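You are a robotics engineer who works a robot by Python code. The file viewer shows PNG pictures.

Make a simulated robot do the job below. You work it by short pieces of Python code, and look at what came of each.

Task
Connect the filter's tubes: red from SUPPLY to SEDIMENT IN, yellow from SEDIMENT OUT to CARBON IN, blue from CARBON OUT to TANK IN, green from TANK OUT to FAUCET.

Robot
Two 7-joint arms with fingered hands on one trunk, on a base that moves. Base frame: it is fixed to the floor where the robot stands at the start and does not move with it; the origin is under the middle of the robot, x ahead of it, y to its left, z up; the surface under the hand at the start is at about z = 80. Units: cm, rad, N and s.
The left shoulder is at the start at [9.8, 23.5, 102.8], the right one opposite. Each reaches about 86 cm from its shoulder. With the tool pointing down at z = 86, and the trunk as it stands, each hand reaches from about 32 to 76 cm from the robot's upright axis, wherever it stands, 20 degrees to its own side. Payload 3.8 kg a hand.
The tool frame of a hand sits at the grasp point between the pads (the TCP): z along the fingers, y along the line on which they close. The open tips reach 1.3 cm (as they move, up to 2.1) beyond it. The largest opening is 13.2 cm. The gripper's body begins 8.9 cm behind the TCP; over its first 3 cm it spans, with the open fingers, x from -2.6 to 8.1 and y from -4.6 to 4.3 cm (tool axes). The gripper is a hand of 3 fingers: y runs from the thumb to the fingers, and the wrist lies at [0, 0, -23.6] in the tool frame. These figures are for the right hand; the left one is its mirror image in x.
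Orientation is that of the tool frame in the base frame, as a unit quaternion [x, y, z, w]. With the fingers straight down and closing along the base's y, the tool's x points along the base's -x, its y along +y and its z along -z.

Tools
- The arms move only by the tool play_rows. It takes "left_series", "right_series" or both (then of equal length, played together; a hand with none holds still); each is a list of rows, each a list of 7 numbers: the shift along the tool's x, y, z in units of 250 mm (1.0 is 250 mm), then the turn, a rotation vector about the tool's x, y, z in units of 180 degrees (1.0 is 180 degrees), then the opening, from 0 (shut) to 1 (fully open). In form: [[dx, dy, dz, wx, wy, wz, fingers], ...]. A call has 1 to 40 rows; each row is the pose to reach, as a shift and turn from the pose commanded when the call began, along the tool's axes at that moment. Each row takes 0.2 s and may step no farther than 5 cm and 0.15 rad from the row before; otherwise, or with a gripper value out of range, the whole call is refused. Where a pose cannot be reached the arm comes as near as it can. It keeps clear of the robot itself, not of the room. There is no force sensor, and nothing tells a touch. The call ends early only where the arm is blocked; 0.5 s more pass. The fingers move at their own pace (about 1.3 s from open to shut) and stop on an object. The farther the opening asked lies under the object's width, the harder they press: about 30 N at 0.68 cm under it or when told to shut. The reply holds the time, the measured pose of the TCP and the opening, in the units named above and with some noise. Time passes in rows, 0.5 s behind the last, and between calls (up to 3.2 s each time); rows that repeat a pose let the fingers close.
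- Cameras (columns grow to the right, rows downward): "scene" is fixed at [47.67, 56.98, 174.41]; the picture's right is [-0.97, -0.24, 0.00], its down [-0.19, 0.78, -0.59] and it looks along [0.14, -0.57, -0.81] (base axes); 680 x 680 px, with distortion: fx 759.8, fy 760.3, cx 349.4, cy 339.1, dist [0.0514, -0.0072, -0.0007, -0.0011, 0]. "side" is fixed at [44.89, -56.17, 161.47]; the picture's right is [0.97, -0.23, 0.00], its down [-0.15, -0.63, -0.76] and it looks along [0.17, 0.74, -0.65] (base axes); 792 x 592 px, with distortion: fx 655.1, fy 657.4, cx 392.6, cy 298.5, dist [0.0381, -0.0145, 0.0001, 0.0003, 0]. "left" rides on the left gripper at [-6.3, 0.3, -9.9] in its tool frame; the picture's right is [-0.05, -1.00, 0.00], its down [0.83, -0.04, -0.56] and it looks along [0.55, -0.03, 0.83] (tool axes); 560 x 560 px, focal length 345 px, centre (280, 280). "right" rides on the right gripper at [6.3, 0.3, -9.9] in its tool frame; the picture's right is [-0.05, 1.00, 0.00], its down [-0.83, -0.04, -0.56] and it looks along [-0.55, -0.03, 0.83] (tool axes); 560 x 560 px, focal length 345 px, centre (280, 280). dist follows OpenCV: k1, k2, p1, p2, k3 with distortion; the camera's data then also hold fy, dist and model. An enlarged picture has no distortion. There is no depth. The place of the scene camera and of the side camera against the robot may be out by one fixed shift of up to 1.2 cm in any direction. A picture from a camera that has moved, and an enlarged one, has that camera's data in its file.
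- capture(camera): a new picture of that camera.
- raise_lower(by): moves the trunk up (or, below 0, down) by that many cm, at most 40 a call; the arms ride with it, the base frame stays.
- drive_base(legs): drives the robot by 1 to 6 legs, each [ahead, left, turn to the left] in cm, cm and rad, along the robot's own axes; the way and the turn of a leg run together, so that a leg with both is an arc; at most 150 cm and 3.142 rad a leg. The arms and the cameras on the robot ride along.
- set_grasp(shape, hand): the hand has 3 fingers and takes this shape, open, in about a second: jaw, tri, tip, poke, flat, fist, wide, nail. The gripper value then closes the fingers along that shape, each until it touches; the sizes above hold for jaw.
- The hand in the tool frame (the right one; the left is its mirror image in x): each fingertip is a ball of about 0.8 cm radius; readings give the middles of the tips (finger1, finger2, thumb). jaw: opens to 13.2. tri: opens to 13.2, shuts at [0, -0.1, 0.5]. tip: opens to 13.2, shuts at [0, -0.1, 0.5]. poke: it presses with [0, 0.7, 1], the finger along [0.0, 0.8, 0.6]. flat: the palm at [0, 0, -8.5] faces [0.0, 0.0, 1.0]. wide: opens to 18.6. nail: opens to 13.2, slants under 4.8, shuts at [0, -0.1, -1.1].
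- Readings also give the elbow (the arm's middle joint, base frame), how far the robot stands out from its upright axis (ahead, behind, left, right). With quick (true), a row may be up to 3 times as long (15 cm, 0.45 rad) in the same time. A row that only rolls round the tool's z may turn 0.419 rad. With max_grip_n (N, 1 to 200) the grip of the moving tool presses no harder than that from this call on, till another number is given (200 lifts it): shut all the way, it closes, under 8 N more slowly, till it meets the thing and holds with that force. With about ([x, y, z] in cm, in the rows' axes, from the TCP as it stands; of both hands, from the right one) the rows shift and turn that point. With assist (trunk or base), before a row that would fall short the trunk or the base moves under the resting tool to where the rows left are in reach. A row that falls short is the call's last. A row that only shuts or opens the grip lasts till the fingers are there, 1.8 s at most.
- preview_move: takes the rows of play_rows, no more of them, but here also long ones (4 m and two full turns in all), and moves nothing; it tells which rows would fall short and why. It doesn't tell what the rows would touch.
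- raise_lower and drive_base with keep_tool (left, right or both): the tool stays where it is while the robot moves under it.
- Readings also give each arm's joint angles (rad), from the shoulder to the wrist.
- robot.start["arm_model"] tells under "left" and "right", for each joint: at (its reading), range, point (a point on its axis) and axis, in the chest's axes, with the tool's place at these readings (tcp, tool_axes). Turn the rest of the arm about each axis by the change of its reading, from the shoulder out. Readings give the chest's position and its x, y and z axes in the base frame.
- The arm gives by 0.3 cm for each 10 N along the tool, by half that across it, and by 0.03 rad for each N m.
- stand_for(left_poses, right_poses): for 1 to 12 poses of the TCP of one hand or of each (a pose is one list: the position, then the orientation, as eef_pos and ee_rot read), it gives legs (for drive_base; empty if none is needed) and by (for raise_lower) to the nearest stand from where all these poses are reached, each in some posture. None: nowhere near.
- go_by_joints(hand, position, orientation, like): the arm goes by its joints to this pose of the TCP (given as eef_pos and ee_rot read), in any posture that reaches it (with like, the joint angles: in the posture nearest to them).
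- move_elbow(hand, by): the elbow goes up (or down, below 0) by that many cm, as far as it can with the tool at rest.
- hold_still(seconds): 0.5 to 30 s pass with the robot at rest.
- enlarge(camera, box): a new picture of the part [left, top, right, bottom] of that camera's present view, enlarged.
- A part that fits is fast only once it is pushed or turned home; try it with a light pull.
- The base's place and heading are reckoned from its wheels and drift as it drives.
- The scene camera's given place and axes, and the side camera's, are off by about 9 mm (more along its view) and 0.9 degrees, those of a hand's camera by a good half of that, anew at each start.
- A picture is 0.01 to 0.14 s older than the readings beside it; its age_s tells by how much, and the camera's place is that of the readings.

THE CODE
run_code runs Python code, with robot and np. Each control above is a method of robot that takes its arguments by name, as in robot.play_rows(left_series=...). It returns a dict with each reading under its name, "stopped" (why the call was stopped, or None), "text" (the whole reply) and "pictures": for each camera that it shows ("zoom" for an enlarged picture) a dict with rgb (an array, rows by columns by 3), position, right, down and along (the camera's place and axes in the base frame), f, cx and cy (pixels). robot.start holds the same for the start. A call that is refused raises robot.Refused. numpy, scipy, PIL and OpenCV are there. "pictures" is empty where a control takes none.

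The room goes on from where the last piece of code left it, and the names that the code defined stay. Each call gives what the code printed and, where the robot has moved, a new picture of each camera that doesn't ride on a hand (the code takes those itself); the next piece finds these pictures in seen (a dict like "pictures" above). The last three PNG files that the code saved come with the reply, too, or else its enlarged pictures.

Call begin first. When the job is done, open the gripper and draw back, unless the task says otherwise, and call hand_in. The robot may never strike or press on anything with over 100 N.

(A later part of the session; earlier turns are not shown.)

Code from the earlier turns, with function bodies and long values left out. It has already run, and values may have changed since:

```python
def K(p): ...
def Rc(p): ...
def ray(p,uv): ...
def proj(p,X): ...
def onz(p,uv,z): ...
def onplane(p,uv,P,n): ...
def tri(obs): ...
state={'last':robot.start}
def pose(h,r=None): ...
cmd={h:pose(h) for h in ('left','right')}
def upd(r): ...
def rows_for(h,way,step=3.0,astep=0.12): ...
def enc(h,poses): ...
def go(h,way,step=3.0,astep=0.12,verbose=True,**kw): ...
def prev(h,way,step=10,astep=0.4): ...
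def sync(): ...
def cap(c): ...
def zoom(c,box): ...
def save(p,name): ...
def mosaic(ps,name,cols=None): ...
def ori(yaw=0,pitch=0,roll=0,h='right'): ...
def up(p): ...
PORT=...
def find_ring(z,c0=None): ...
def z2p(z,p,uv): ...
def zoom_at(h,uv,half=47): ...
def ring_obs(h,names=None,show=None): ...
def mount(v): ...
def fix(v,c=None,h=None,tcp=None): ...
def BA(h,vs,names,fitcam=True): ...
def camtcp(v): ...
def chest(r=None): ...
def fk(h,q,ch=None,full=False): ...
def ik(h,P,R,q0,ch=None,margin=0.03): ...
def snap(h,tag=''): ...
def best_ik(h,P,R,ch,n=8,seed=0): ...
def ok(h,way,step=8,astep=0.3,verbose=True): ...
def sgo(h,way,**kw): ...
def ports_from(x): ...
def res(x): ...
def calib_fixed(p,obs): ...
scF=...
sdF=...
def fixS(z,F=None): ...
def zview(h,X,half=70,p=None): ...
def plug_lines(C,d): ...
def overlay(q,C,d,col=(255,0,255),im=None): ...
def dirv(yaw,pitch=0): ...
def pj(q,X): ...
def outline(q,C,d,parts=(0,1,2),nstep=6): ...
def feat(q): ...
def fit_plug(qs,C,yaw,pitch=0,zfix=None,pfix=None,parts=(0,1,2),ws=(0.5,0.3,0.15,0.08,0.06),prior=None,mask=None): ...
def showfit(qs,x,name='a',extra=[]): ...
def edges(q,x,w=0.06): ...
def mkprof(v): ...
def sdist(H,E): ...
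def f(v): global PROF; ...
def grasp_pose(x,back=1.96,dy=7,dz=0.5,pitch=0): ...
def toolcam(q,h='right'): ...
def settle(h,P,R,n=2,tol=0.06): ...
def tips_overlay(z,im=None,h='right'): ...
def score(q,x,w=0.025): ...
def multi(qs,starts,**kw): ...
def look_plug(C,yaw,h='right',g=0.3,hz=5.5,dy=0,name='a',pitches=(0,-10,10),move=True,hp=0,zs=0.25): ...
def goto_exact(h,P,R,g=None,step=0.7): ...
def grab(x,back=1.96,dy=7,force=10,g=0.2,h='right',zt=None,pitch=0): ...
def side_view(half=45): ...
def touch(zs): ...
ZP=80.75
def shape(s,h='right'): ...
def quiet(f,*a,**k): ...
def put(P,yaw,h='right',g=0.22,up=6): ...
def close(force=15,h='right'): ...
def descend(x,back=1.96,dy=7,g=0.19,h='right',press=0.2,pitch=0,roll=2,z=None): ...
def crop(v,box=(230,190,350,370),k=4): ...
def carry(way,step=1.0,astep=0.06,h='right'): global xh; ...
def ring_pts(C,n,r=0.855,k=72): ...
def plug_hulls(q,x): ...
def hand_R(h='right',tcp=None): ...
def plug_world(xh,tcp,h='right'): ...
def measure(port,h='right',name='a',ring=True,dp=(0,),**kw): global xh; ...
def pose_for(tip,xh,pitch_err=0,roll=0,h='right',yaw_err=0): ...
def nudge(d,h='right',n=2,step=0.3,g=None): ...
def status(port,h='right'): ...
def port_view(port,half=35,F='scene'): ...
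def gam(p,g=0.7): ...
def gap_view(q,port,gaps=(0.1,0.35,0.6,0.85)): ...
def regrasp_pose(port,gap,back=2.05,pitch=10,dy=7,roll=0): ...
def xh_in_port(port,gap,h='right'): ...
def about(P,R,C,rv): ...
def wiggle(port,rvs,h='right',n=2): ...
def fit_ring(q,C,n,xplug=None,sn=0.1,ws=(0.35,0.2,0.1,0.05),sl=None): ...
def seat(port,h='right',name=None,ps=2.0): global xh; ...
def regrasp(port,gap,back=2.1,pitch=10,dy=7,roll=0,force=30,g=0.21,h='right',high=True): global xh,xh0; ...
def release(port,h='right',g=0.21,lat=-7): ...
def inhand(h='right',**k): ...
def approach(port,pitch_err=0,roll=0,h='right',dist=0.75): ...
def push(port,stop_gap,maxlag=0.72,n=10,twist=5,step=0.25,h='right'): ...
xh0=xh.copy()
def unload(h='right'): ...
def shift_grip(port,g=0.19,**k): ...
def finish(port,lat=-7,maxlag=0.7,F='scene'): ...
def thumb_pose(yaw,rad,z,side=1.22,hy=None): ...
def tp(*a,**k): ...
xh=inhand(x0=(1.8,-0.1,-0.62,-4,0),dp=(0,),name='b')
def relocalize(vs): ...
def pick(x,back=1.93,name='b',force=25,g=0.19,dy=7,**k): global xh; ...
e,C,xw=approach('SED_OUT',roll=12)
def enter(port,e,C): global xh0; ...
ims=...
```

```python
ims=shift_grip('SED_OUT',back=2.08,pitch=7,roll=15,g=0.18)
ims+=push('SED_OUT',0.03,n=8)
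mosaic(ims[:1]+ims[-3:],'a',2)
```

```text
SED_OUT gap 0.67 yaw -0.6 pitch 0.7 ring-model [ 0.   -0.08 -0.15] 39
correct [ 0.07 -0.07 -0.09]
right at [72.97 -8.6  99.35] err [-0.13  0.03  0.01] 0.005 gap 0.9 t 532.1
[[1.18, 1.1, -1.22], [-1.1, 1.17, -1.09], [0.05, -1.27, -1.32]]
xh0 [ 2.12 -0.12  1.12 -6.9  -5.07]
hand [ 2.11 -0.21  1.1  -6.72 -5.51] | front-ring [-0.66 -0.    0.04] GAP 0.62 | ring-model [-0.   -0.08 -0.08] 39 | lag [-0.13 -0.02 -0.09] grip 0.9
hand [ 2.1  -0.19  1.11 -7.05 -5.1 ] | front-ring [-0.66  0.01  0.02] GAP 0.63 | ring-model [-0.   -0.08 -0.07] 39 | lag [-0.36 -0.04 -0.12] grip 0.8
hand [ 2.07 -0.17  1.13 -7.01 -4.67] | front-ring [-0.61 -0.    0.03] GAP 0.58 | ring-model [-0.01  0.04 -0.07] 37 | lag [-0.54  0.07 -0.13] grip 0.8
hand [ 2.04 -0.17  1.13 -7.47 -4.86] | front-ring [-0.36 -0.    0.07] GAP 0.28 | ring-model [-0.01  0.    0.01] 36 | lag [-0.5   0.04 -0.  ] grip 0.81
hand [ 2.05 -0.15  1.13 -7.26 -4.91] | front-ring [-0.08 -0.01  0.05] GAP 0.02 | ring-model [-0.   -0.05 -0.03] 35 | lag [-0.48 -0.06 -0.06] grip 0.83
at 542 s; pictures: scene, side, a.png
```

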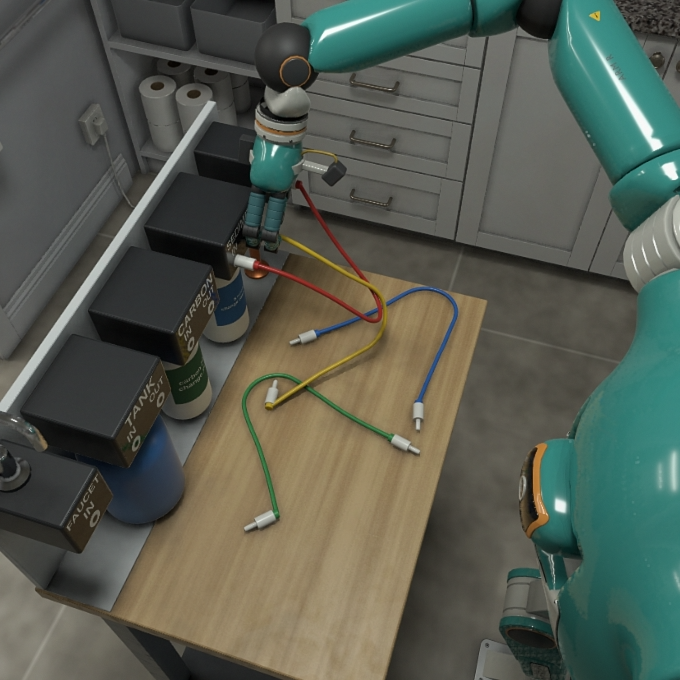

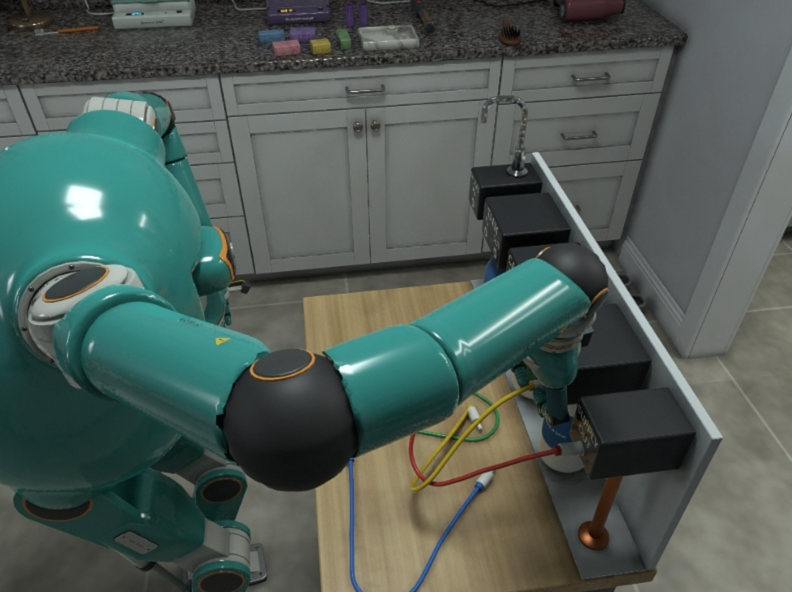

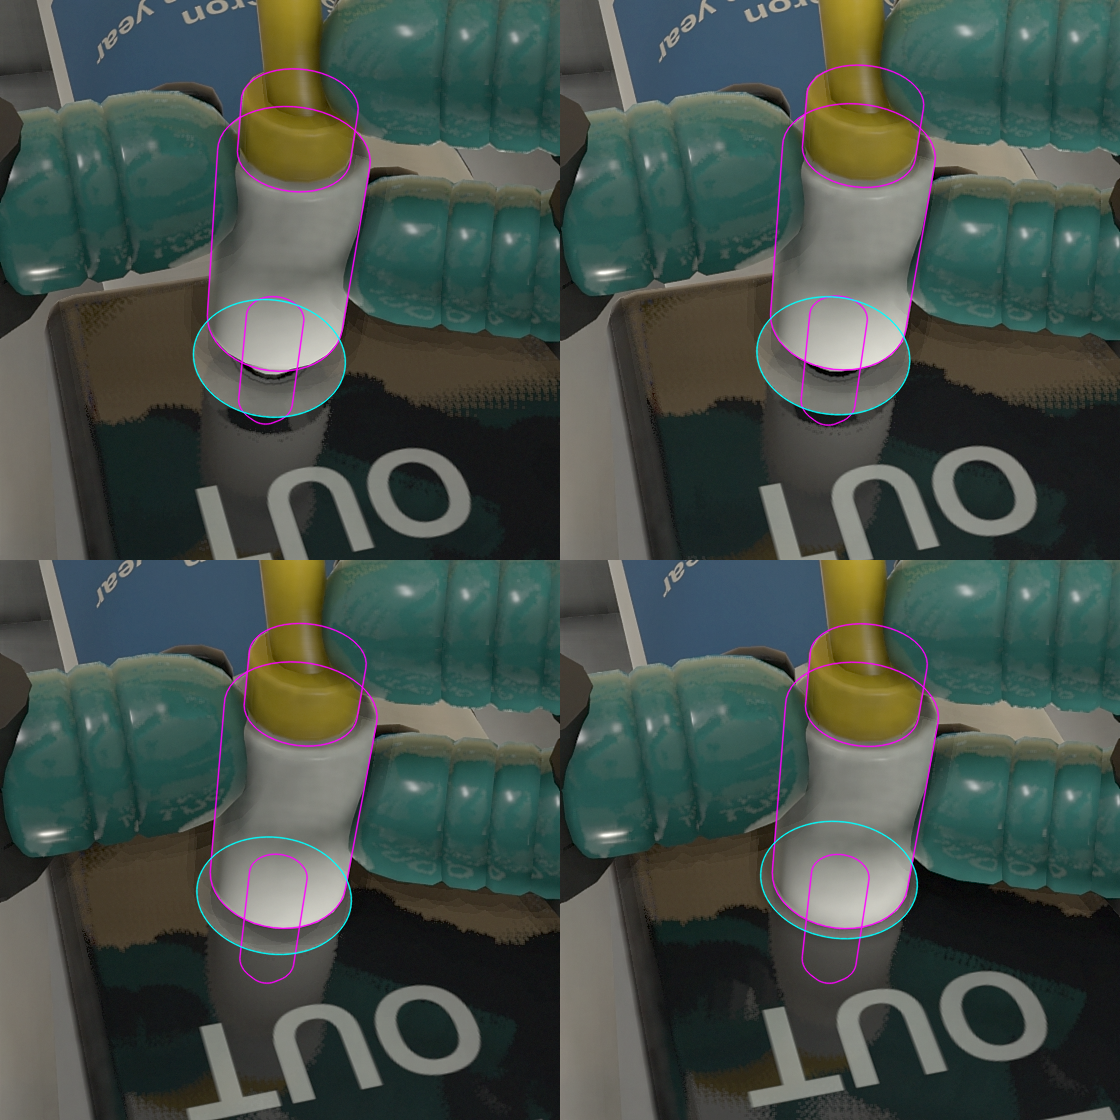

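```python
def finish(port,lat=-7,maxlag=0.68,F='scene',g=0.18):
    ims=[]
    for i in range(2):
        rel=state['lag'][0]-state['lag0'][0]; d=min(0.22,maxlag+rel)
        if d<0.05: break
        nudge((d,0,0)); ims.append(seat(port))
    unload(); nudge((-0.22,0,0)); print('pull:'); ims.append(seat(port)); nudge((0.15,0,0))
    release(port,lat=lat,g=g)
    z=port_view(port,F=F); g,x,im=gap_view(z,port,gaps=(0.02,0.15,0.3)); mosaic([im,gam(port_view(port,20,F))],'a')
finish('SED_OUT',lat=-4)
save(zoom('scene',[220,290,420,490]),'b')
```

```text
hand [ 2.04 -0.15  1.13 -7.29 -4.85] | front-ring [-0.08 -0.01  0.05] GAP 0.02 | ring-model [-0.   -0.06 -0.03] 35 | lag [-0.68 -0.06 -0.06] grip 0.83
hand [ 2.04 -0.16  1.13 -7.33 -4.87] | front-ring [-0.08 -0.01  0.05] GAP 0.02 | ring-model [-0.   -0.06 -0.03] 35 | lag [-0.74 -0.06 -0.07] grip 0.83
pull:
hand [ 2.08 -0.16  1.13 -7.39 -4.58] | front-ring [-0.15 -0.03  0.1 ] GAP 0.03 | ring-model [-0.01 -0.1  -0.09] 35 | lag [ 0.05 -0.11 -0.09] grip 0.82
right at [ 67.33 -12.41 108.55] err [ 0.02 -0.01  0.02] 0.003 gap 2.44 t 550.8
SED_OUT gap 0.07 yaw -0.9 pitch 0.3 ring-model [-0.   -0.08 -0.28] 35
at 551 s; pictures: scene, side, a.png, b.png
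```

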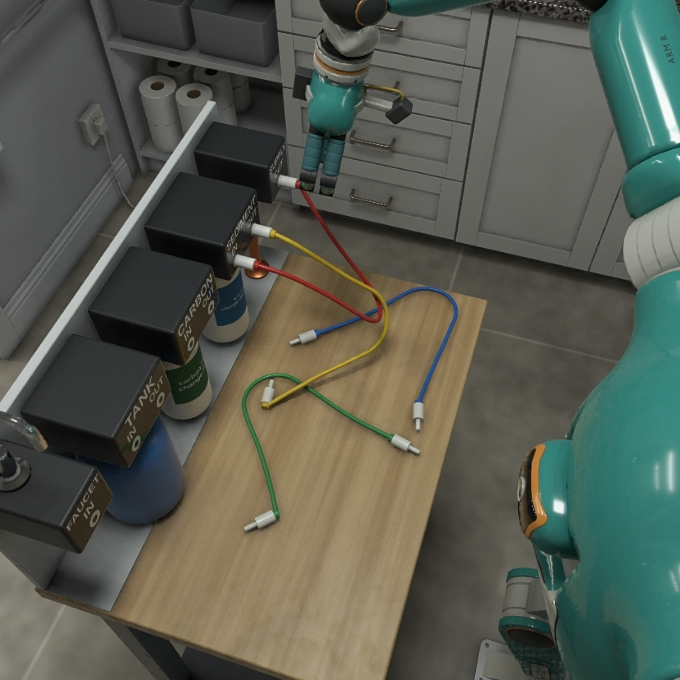

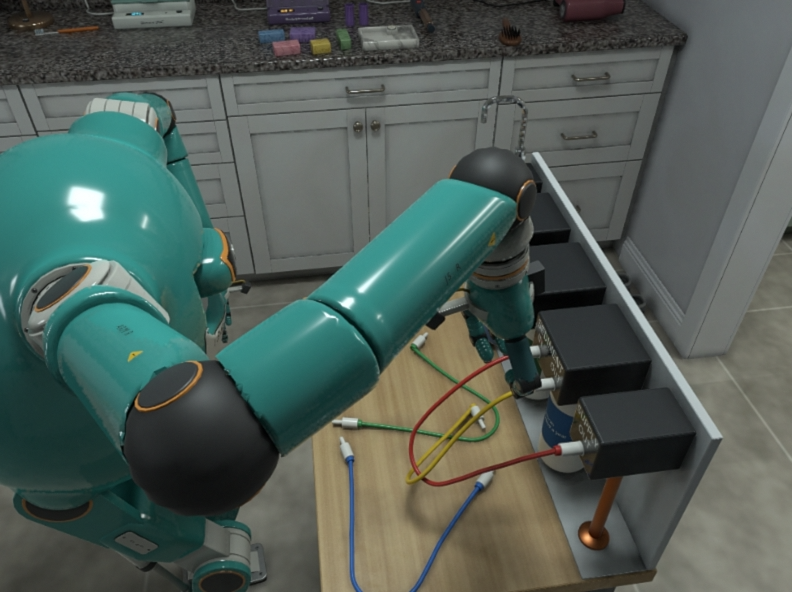

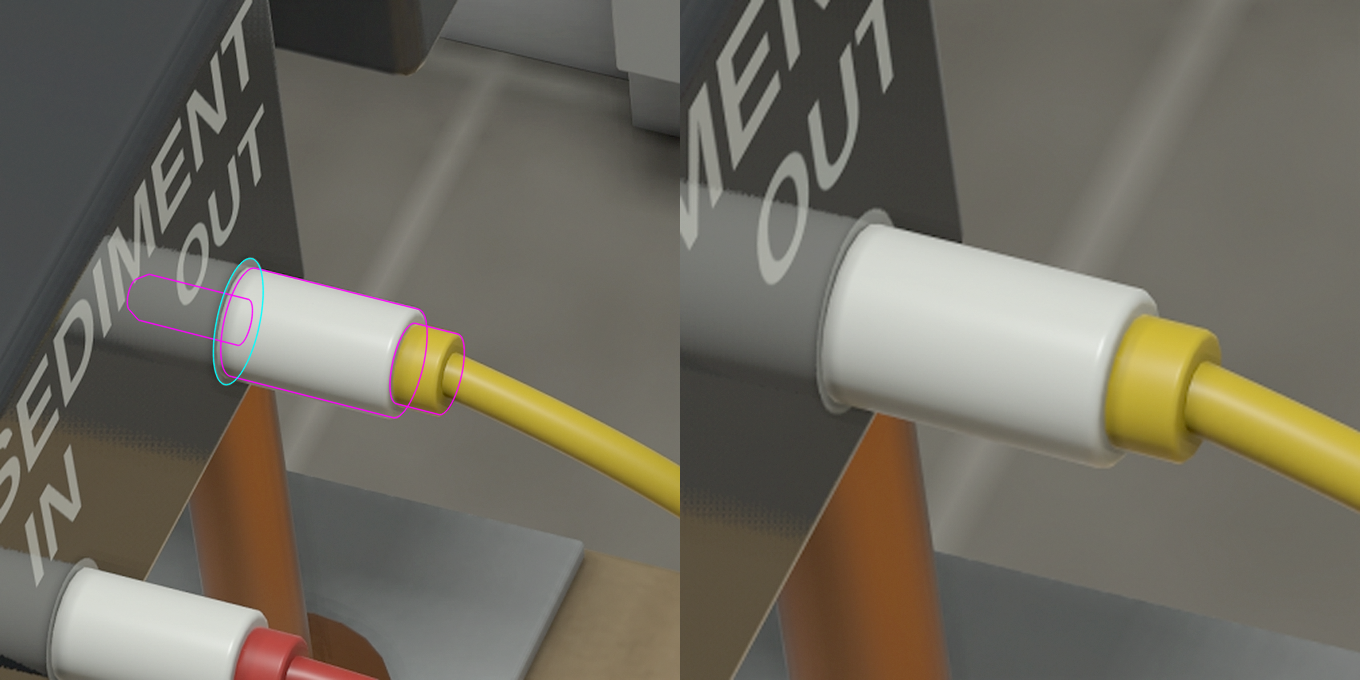

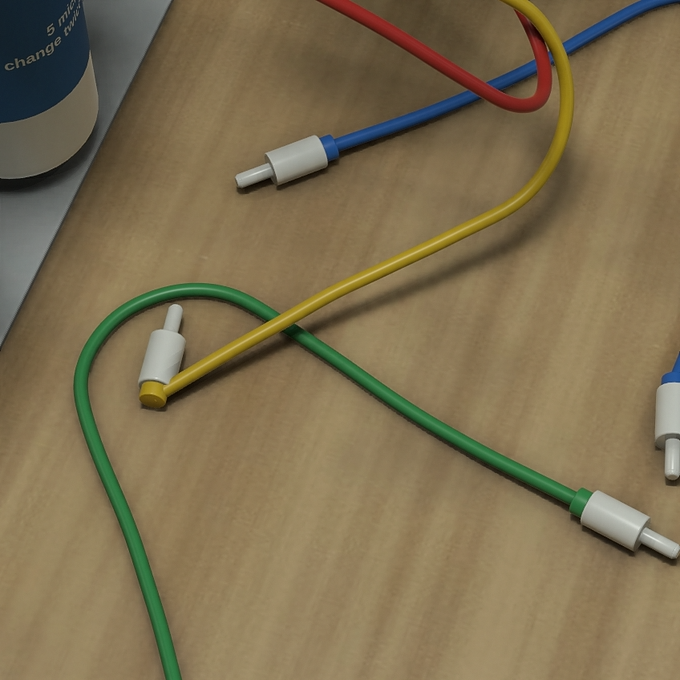

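```python
Jy,e_=tri([(scF,(265,406)),(sdF,(473,409))]); Ty,e2=tri([(scF,(271.5,380)),(sdF,(483,429))]); print(Jy,e_,Ty,e2)
def tube3d(pa,pb,A=None,B=None):
    A=A or scF; B=B or sdF; pb=np.array(pb,float); dense=np.concatenate([np.linspace(pb[i],pb[i+1],20) for i in range(len(pb)-1)]); out=[]
    for u in pa:
        c=[tri([(A,u),(B,v)]) for v in dense]; k=np.argmin([t[1][0] for t in c]); out.append(np.r_[c[k][0],c[k][1][0]])
    return np.array(out)
print(tube3d([(280,399),(305,386),(330,372),(355,361),(375,350)],[(472,412),(455,433),(430,460),(412,479)]))
r=sgo('right',[((66,2,108),ori(-20,10),0.3),((67,11,100),ori(-80,10),0.3),((69,9,90),ori(-85,12),0.3)],verbose=False)
shape('jaw'); r=go('right',[(None,None,0.35)],verbose=False)
d=(Ty-Jy)/np.linalg.norm(Ty-Jy); yaw=np.degrees(np.arctan2(d[1],d[0])); pt=np.degrees(np.arcsin(d[2])); print(yaw,pt)
x=look_plug(Ty-1.58*d,yaw,move=False,pitches=(0,-10,-20),zs=0.4)
```

```text
[71.67  5.16 80.43] [0.07 0.07] [71.88  0.98 80.66] [0.13 0.13]
[[70.03  3.58 80.41  0.01]
 [67.1   0.92 80.75  0.02]
 [64.07 -1.75 81.4   0.  ]
 [60.99 -4.2  81.68  0.02]
 [58.65 -6.22 82.43  0.17]]
-87.05129205047284 3.238148523317488
0.481 [ 71.91   2.13  80.84 -86.02   0.81]
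0.481 [ 71.91   2.13  80.85 -86.03   0.79]
0.481 [ 71.91   2.11  80.83 -86.04   0.96]
at 559 s; pictures: scene, side, a.png
```

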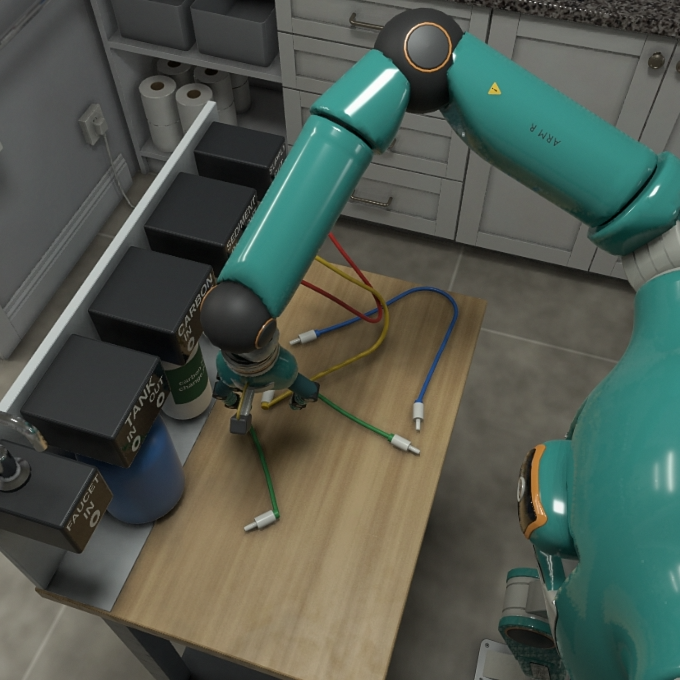

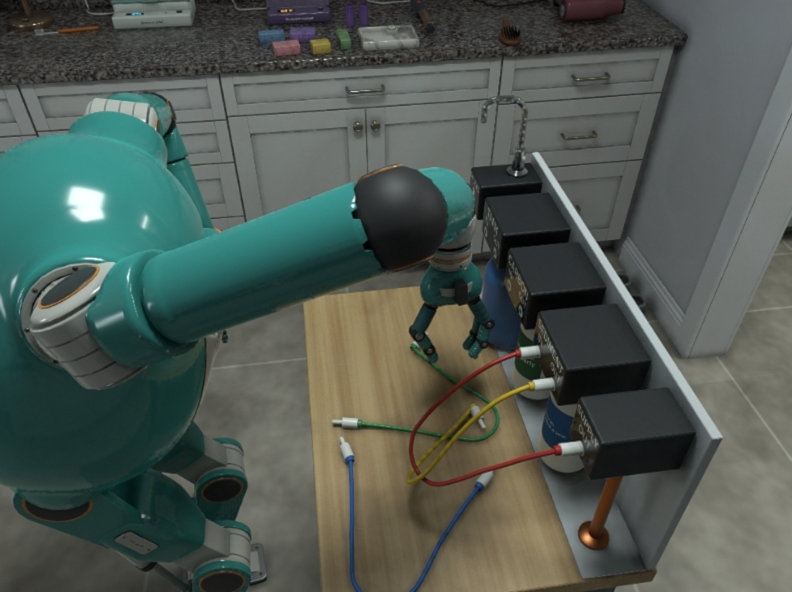

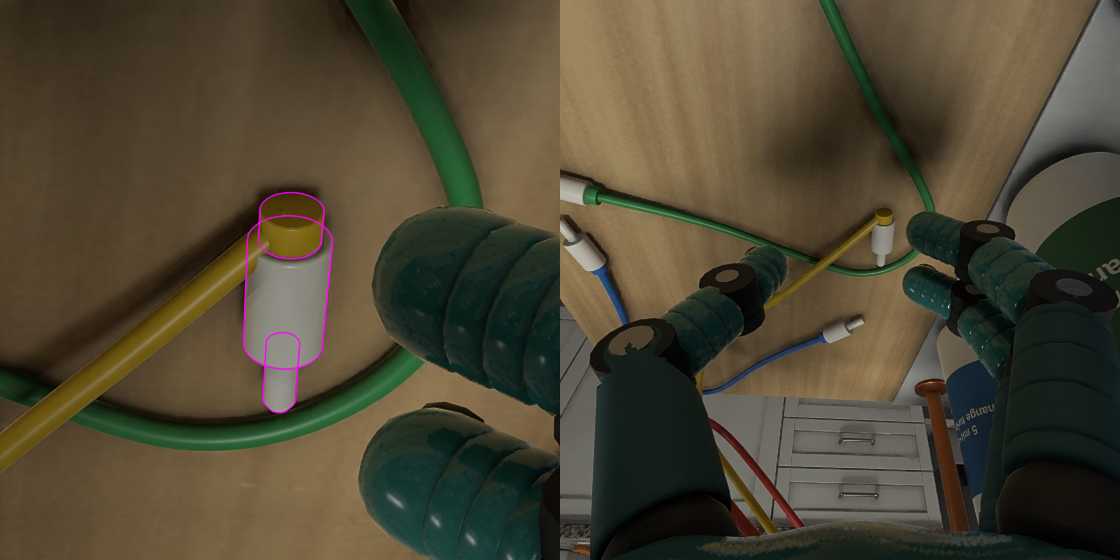

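```python
r=go('right',[(None,None,0.25)],verbose=False); th=np.array(r['right_fingertips'][2]); print(th)
J=x[:3]-2.95*dirv(x[3]); T0=J+3.6*dirv(-115); Bt=np.array([57,-7,0.]); rad=np.linalg.norm((T0-Bt)[:2]); a0=np.degrees(np.arctan2(*(T0-Bt)[1::-1])); print(T0,rad,a0)
off=np.zeros(3)
def tp(a,z,dr=0):
    R=ori(-55+(a-a0),20,20); T=Bt+(rad+dr)*dirv(a); T[2]=z; return T-R.apply(th)+off,R,0.25
r=sgo('right',[tp(a0,85),(*tp(a0,83.0),2)],step=1.0)
off=cmd['right'][0]-snap('right')['tcp'][0]
r=sgo('right',[(*tp(a0,81.08),2)],step=0.5); p1=snap('right')
r=sgo('right',[tp(a0+5,81.08),tp(a0+10,81.08),tp(a0+15,81.08)],step=0.6,astep=0.08); p2=snap('right')
mosaic([p1,p2],'a')
```

```text
[ 0.01 -2.52  0.41]
[70.18  1.81 80.84] 15.853184902463052 33.75218263967555
right at [71.79  3.2  84.15] err [-0.15  0.   -0.08] 0.002 gap 3.25 t 562.2
right at [72.01  3.22 82.44] err [-0.04  0.03  0.03] 0.002 gap 3.25 t 563.3
right at [68.67  6.75 82.42] err [-0.23  0.04  0.01] 0.001 gap 3.21 t 565.7
at 566 s; pictures: scene, side, a.png
```

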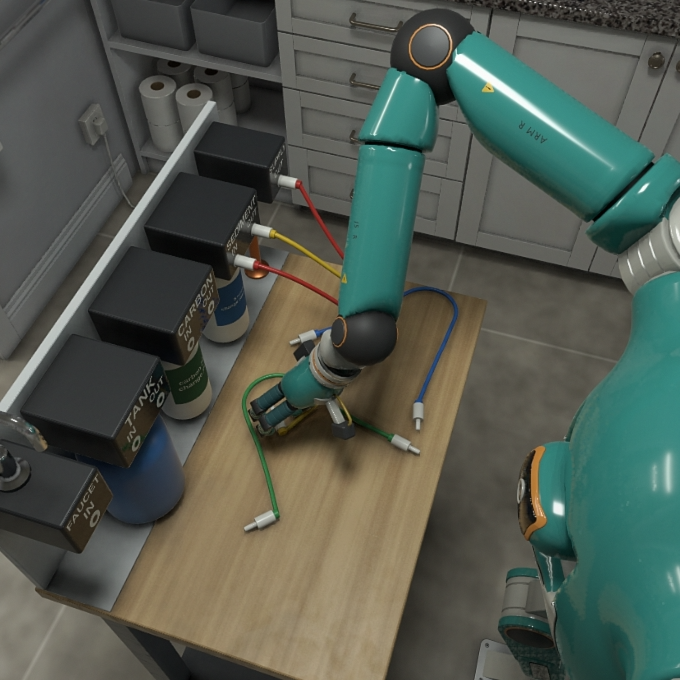

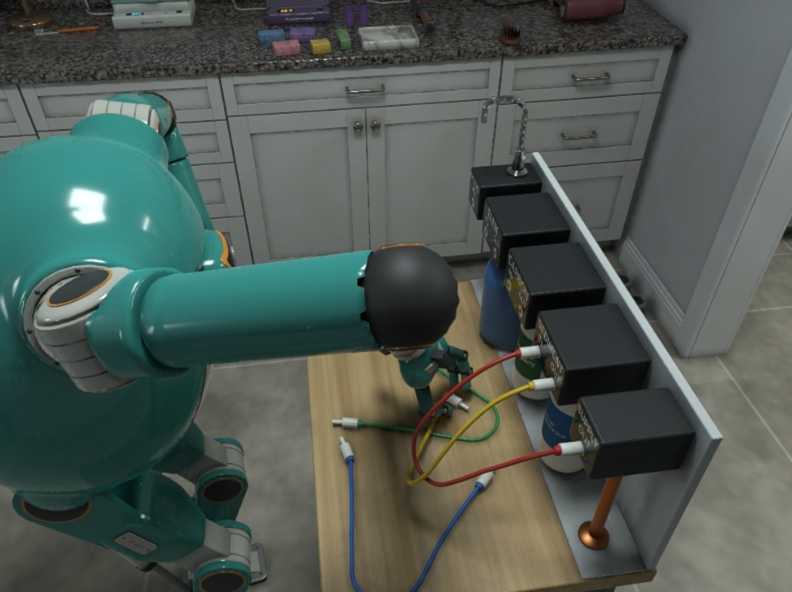

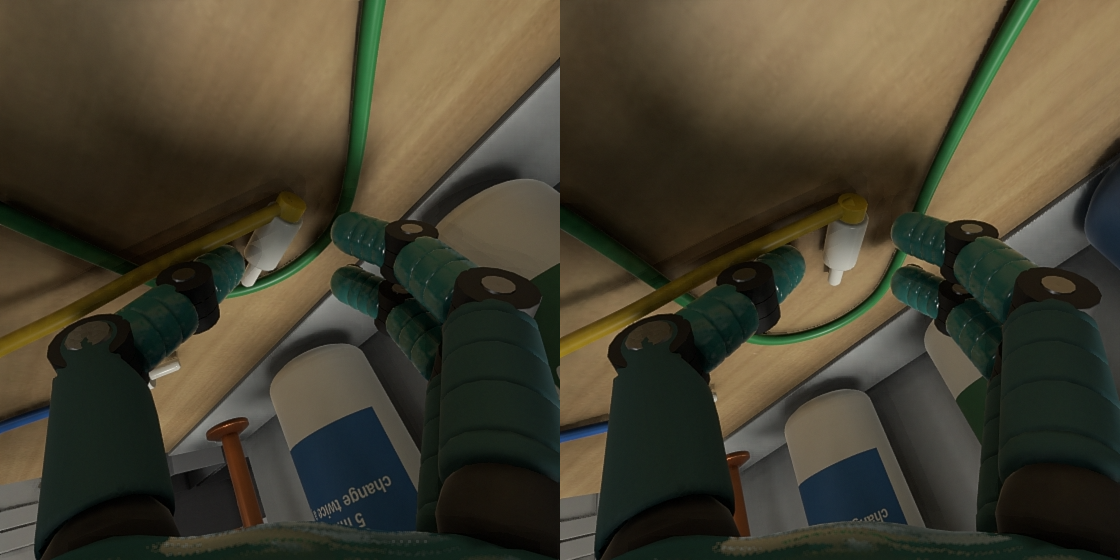

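```python
r=sgo('right',[tp(a0+20,81.08),tp(a0+27,81.08),tp(a0+35,81.08)],step=0.6,astep=0.08)
print(cmd['right'] if isinstance(cmd,dict) else cmd)
import inspect
```

```text
right at [63.43  9.91 82.42] err [-0.07  0.    0.01] 0.005 gap 3.21 t 568.6
(array([63.5 ,  9.91, 82.41]), Rotation.from_matrix(array([[-0.84,  0.32,  0.43],
                            [ 0.43,  0.88,  0.19],
                            [-0.32,  0.34, -0.88]])))
at 569 s; pictures: scene, side
```

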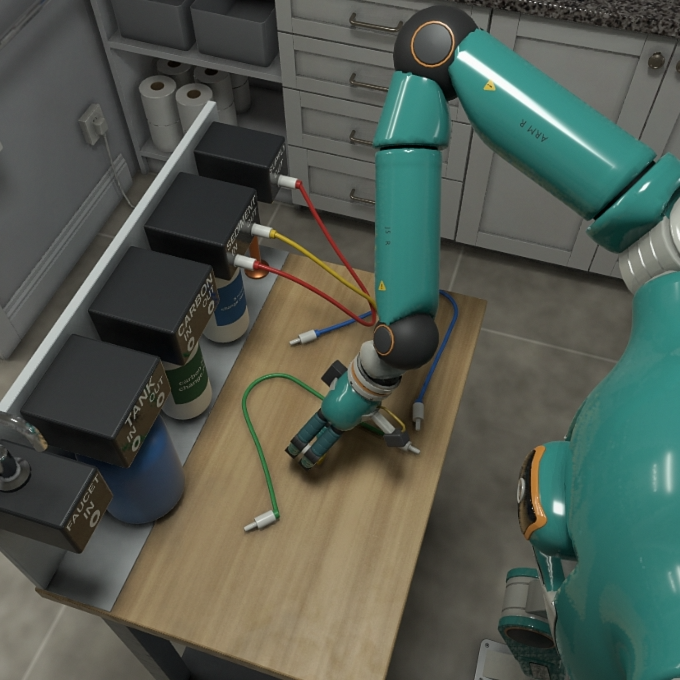

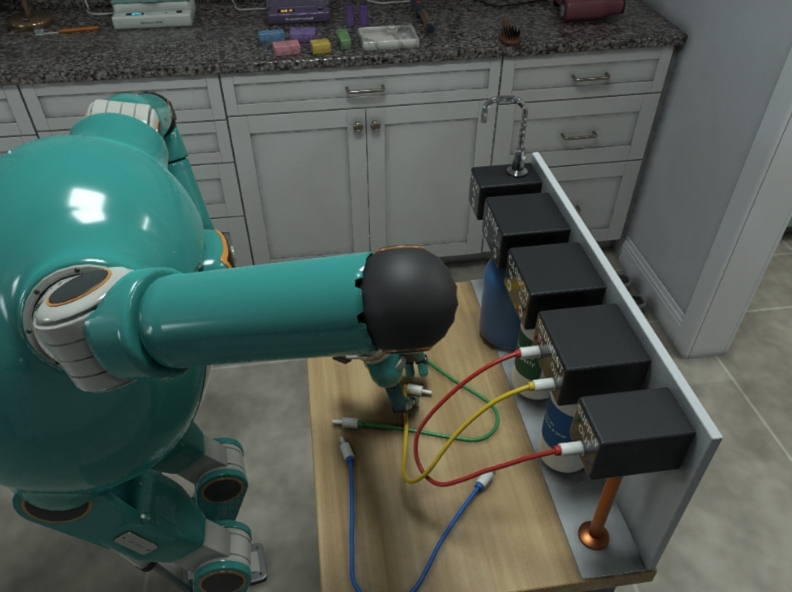

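```python
p=snap('right'); z=zoom('side',(340,340,480,460)); mosaic([p,z],'a')
```

```text
at 569 s; pictures: a.png
```

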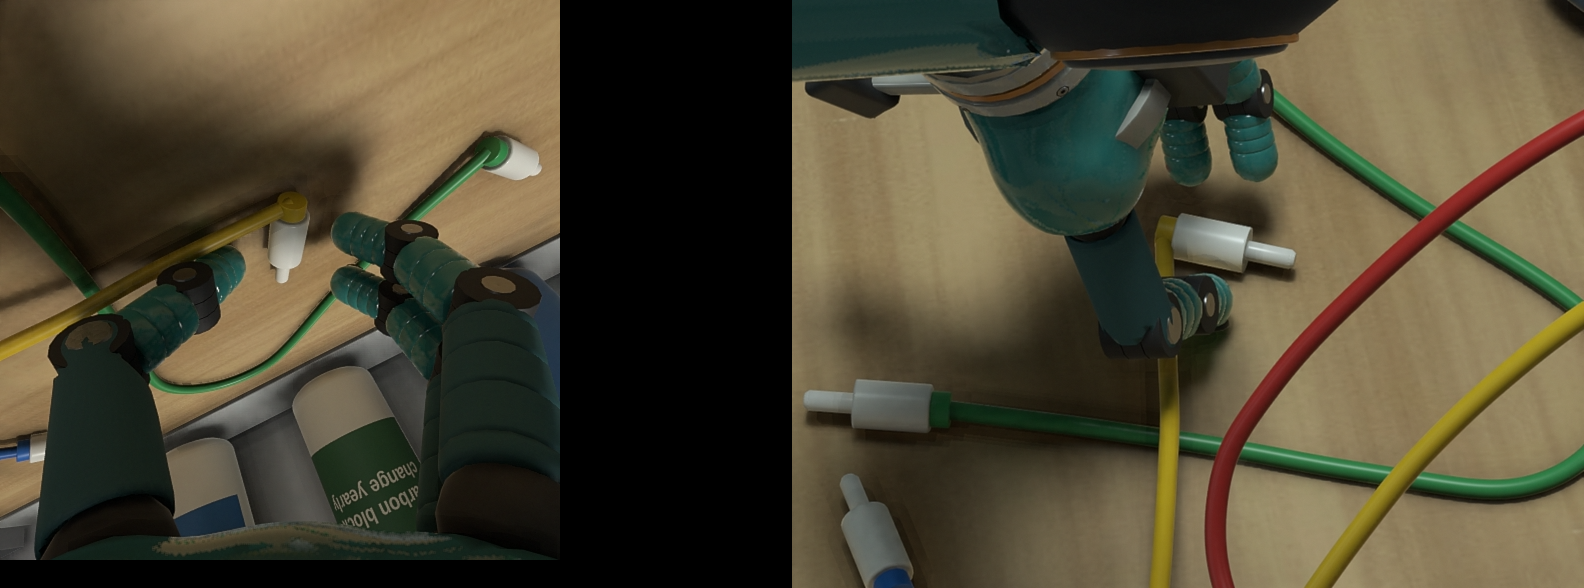

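```python
P,R,g=tp(a0+32.5,81.15)
sgo('right',[tp(a0+32.5,81.15),(P+[0,0,4],R,g)],step=0.6,astep=0.08)
sgo('right',[((62.5,11.5,86),ori(-10,0,0),0.3)],step=1.5,astep=0.08)
p=snap('right'); z=zoom('side',(340,340,480,460)); mosaic([p,z],'a')
```

```text
right at [64.17  9.5  86.46] err [-0.06 -0.12 -0.02] 0.005 gap 3.21 t 570.8
right at [62.31 11.49 85.98] err [-0.19 -0.01 -0.02] 0.004 gap 3.88 t 573.4
at 573 s; pictures: scene, side, a.png
```

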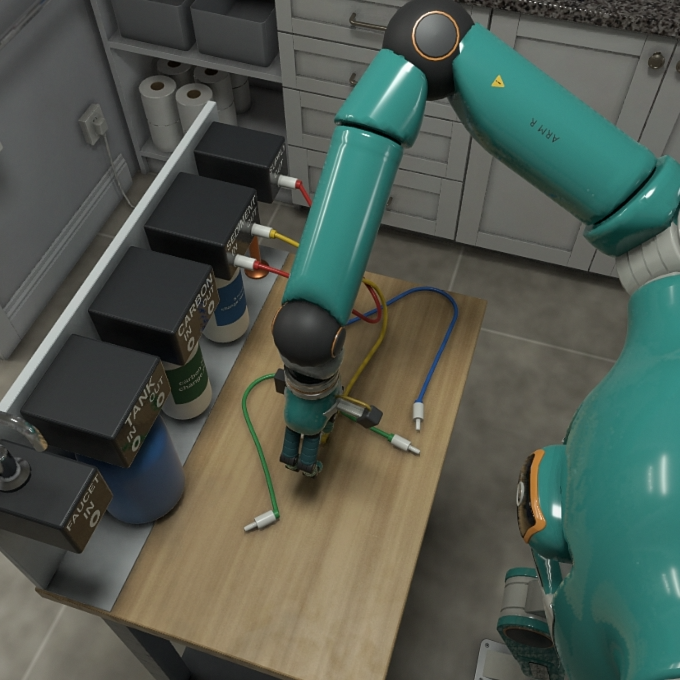

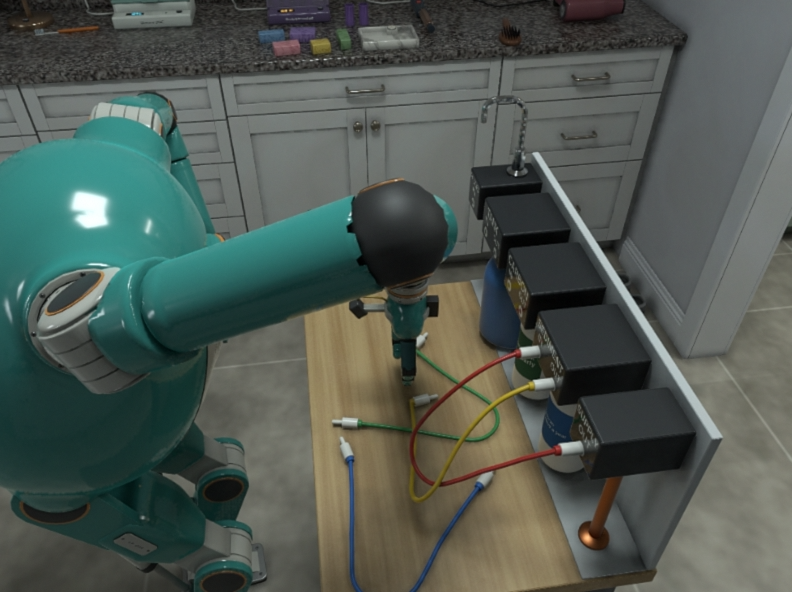

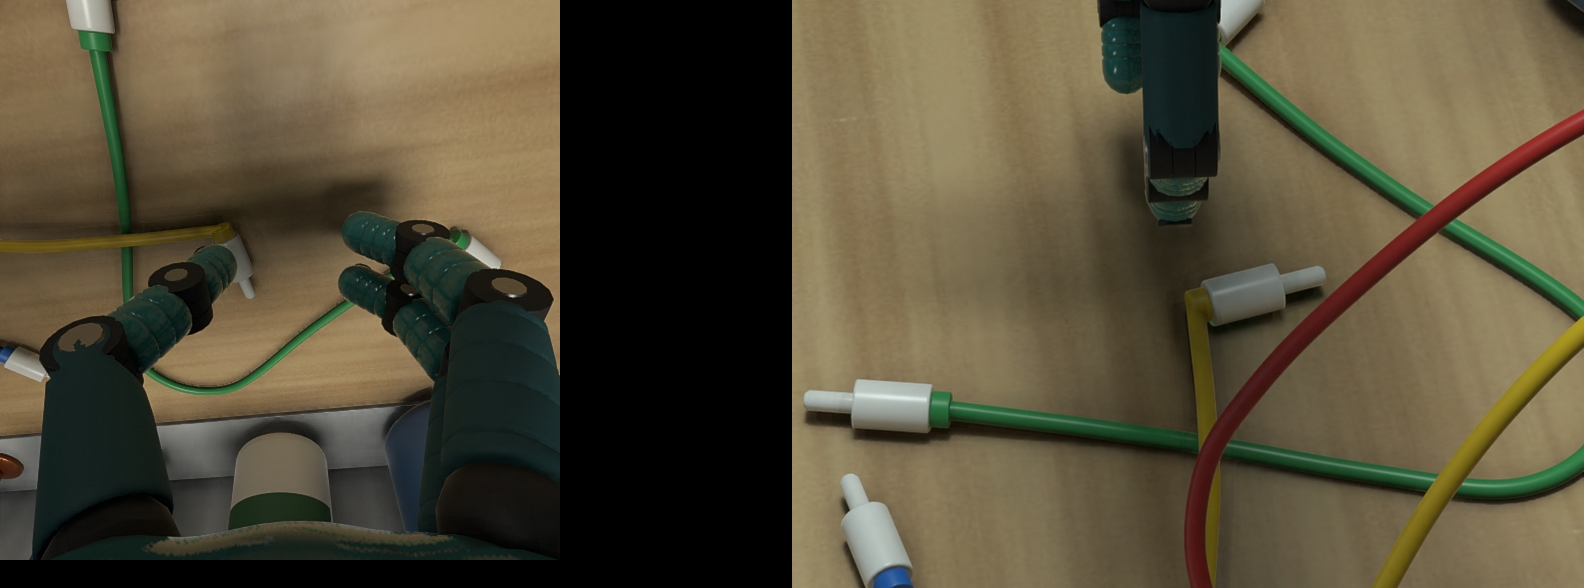

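```python
zf=fixS(z,sdF)
Cf=onz(zf,(1281-792,287),ZP); Cb=onz(zf,(1205-792,303),ZP); print(Cf,Cb,np.degrees(np.arctan2(*(Cf-Cb)[[1,0]])))
sgo('right',[((62.5,12,93),ori(0,0,0),0.3)],step=2)
shape('nail'); go('right',[(None,None,0.3)])
yw=np.degrees(np.arctan2(*(Cf-Cb)[[1,0]]))
x=look_plug(Cf,yw,dy=7,pitches=(0,),hz=4.5)
```

```text
[65.38  8.46 80.75] [62.84  8.36 80.75] 2.1377677058109836
right at [62.54 11.99 93.01] err [ 0.04 -0.01  0.01] 0.006 gap 3.88 t 574.6
right at [62.54 11.99 92.96] err [ 0.04 -0.01 -0.04] 0.004 gap 4.01 t 578.0
0.478 [65.21  8.2  80.9   4.82  0.26]
0.478 [65.21  8.2  80.9   4.82  0.27]
0.478 [65.21  8.2  80.9   4.81  0.2 ]
at 579 s; pictures: scene, side, a.png
```

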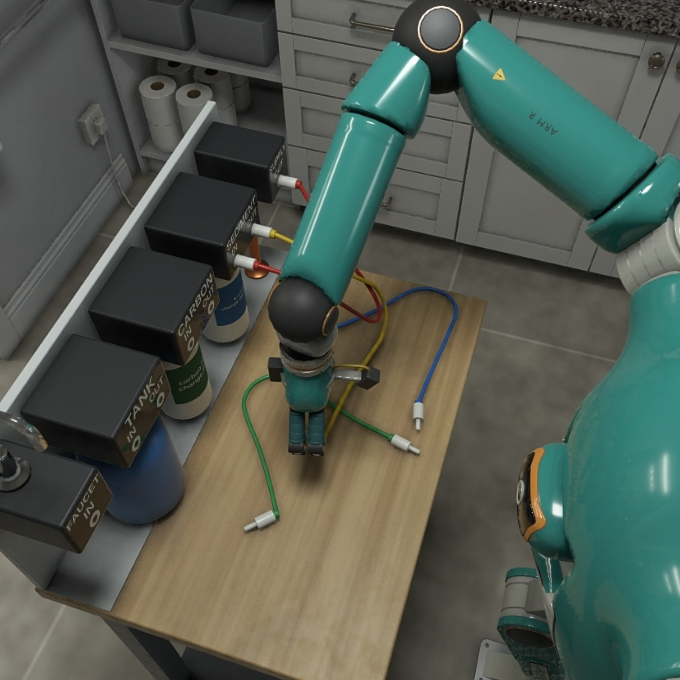

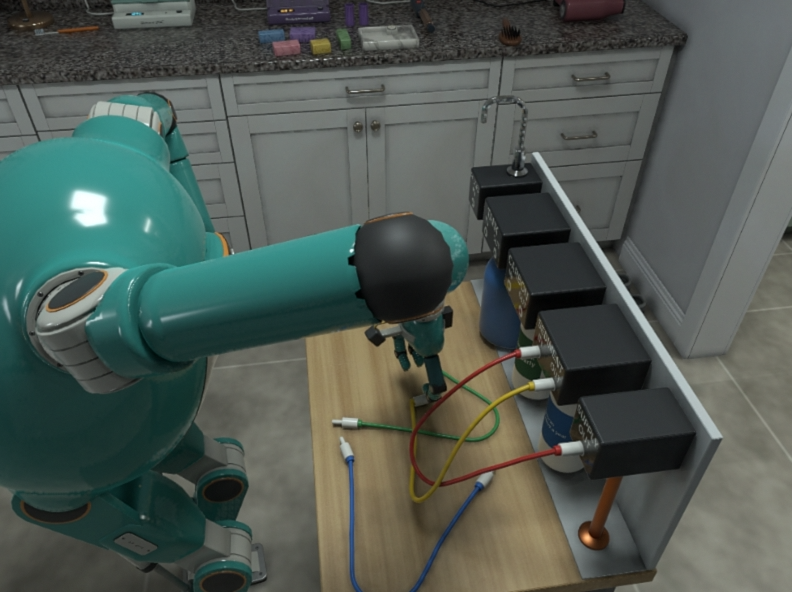

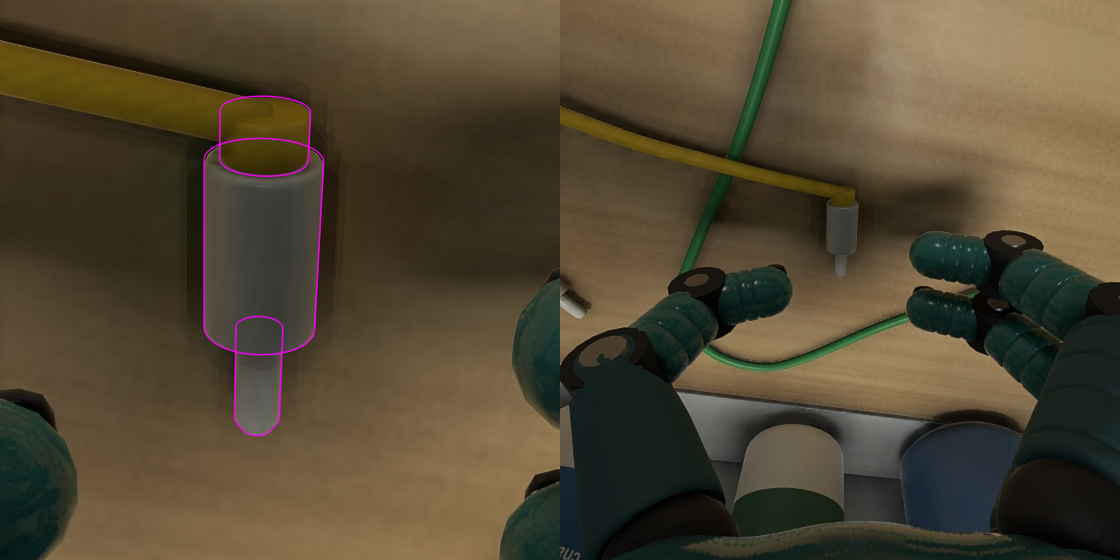

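```python
pick(x,back=1.85)
```

```text
right at [63.46  7.94 79.66] err [-0.05 -0.01  0.09] 0.003 gap 2.46 t 581.7
aim [63.37  8.02 79.6 ]
before closing [ 1.88 -0.2   1.09 -6.93  0.46]
right at [63.58  8.14 79.57] err [0.07 0.19 0.  ] 0.003 gap 1.11 t 583.7
[[1.22, 1.3, -1.23], [-1.25, 1.28, -1.27], [0.02, -1.28, -1.44]]
right at [63.46  7.88 81.83] err [-0.05 -0.07 -0.14] 0.003 gap 1.02 t 585.5
[[1.15, 1.18, -1.14], [-1.25, 1.28, -1.27], [0.0, -1.16, -1.41]]
0.359 [ 1.91 -0.14  1.14 -5.46  1.57]
0.353 [ 1.9  -0.14  1.15 -5.14  1.46]
0.342 [ 2.11 -0.13  0.96 -6.19  1.46]
at 586 s; pictures: scene, side, b.png
```

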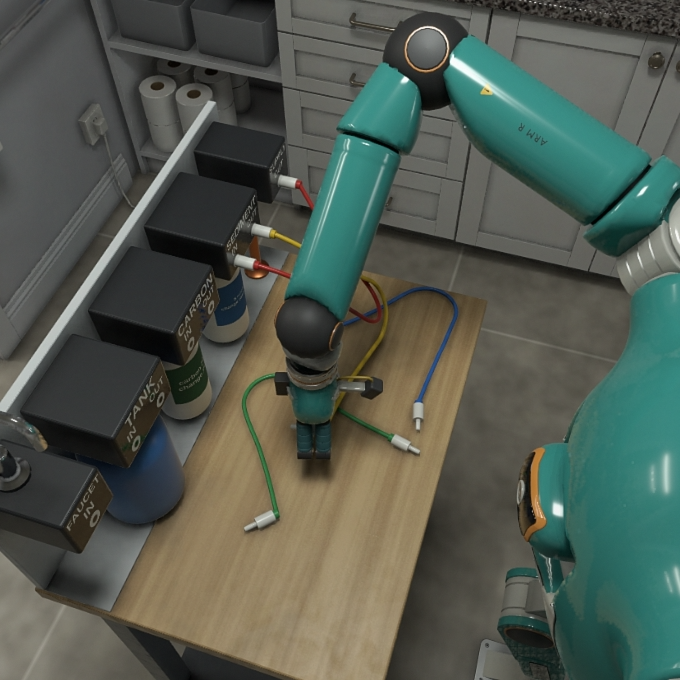

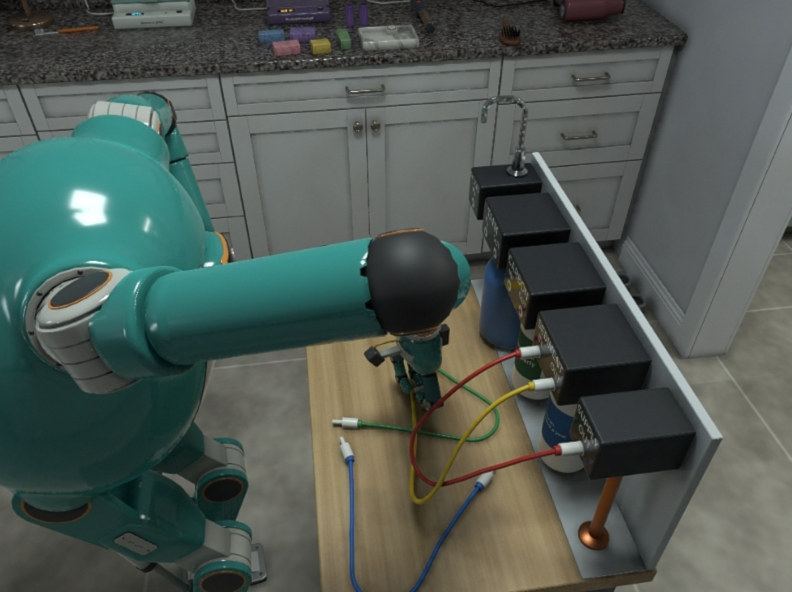

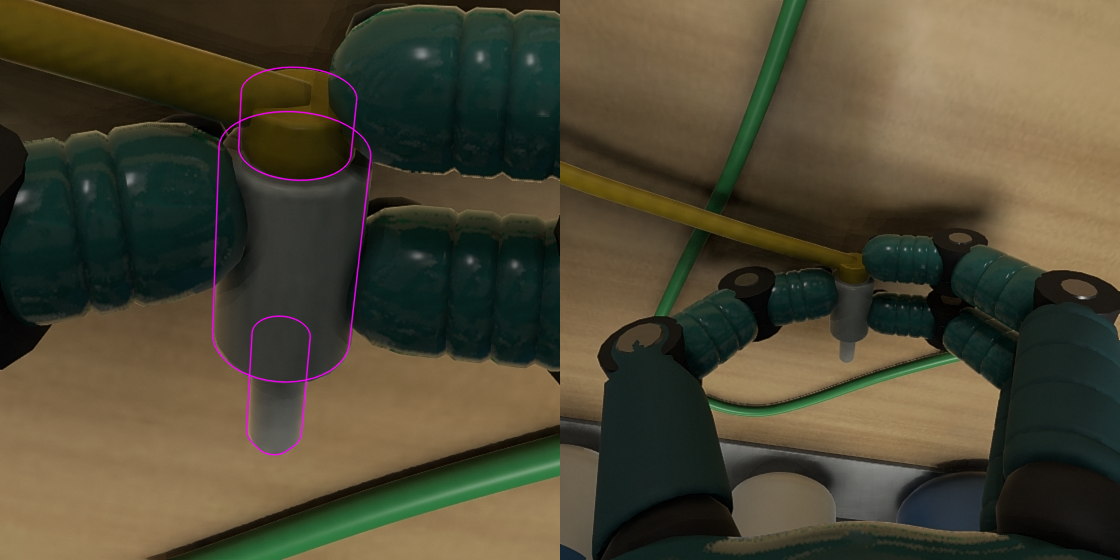

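```python
carry([((61.5,9.5,86),ori(6)),((61.5,10.5,93),ori(3)),((64,10.5,99),ori(0)),((68,10.5,99.6),ori(0))])
```

```text
[61.5  9.5 86. ] plug [ 1.96 -0.13  1.05 -5.49  1.01] gap 1.0 [ 1.34 -1.2   1.33 -1.11 -1.23 -1.26]
[61.5 10.5 93. ] plug [ 1.98 -0.13  1.04 -5.68  1.38] gap 1.0 [ 1.34 -1.2   1.33 -1.11 -1.23 -1.26]
[64.  10.5 99. ] plug [ 1.95 -0.13  1.08 -5.75  0.87] gap 1.0 [ 1.34 -1.2   1.33 -1.11 -1.23 -1.26]
[68.  10.5 99.6] plug [ 1.93 -0.13  1.09 -5.75  0.62] gap 1.0 [ 1.34 -1.2   1.33 -1.11 -1.23 -1.26]
at 592 s; pictures: scene, side, a.png
```

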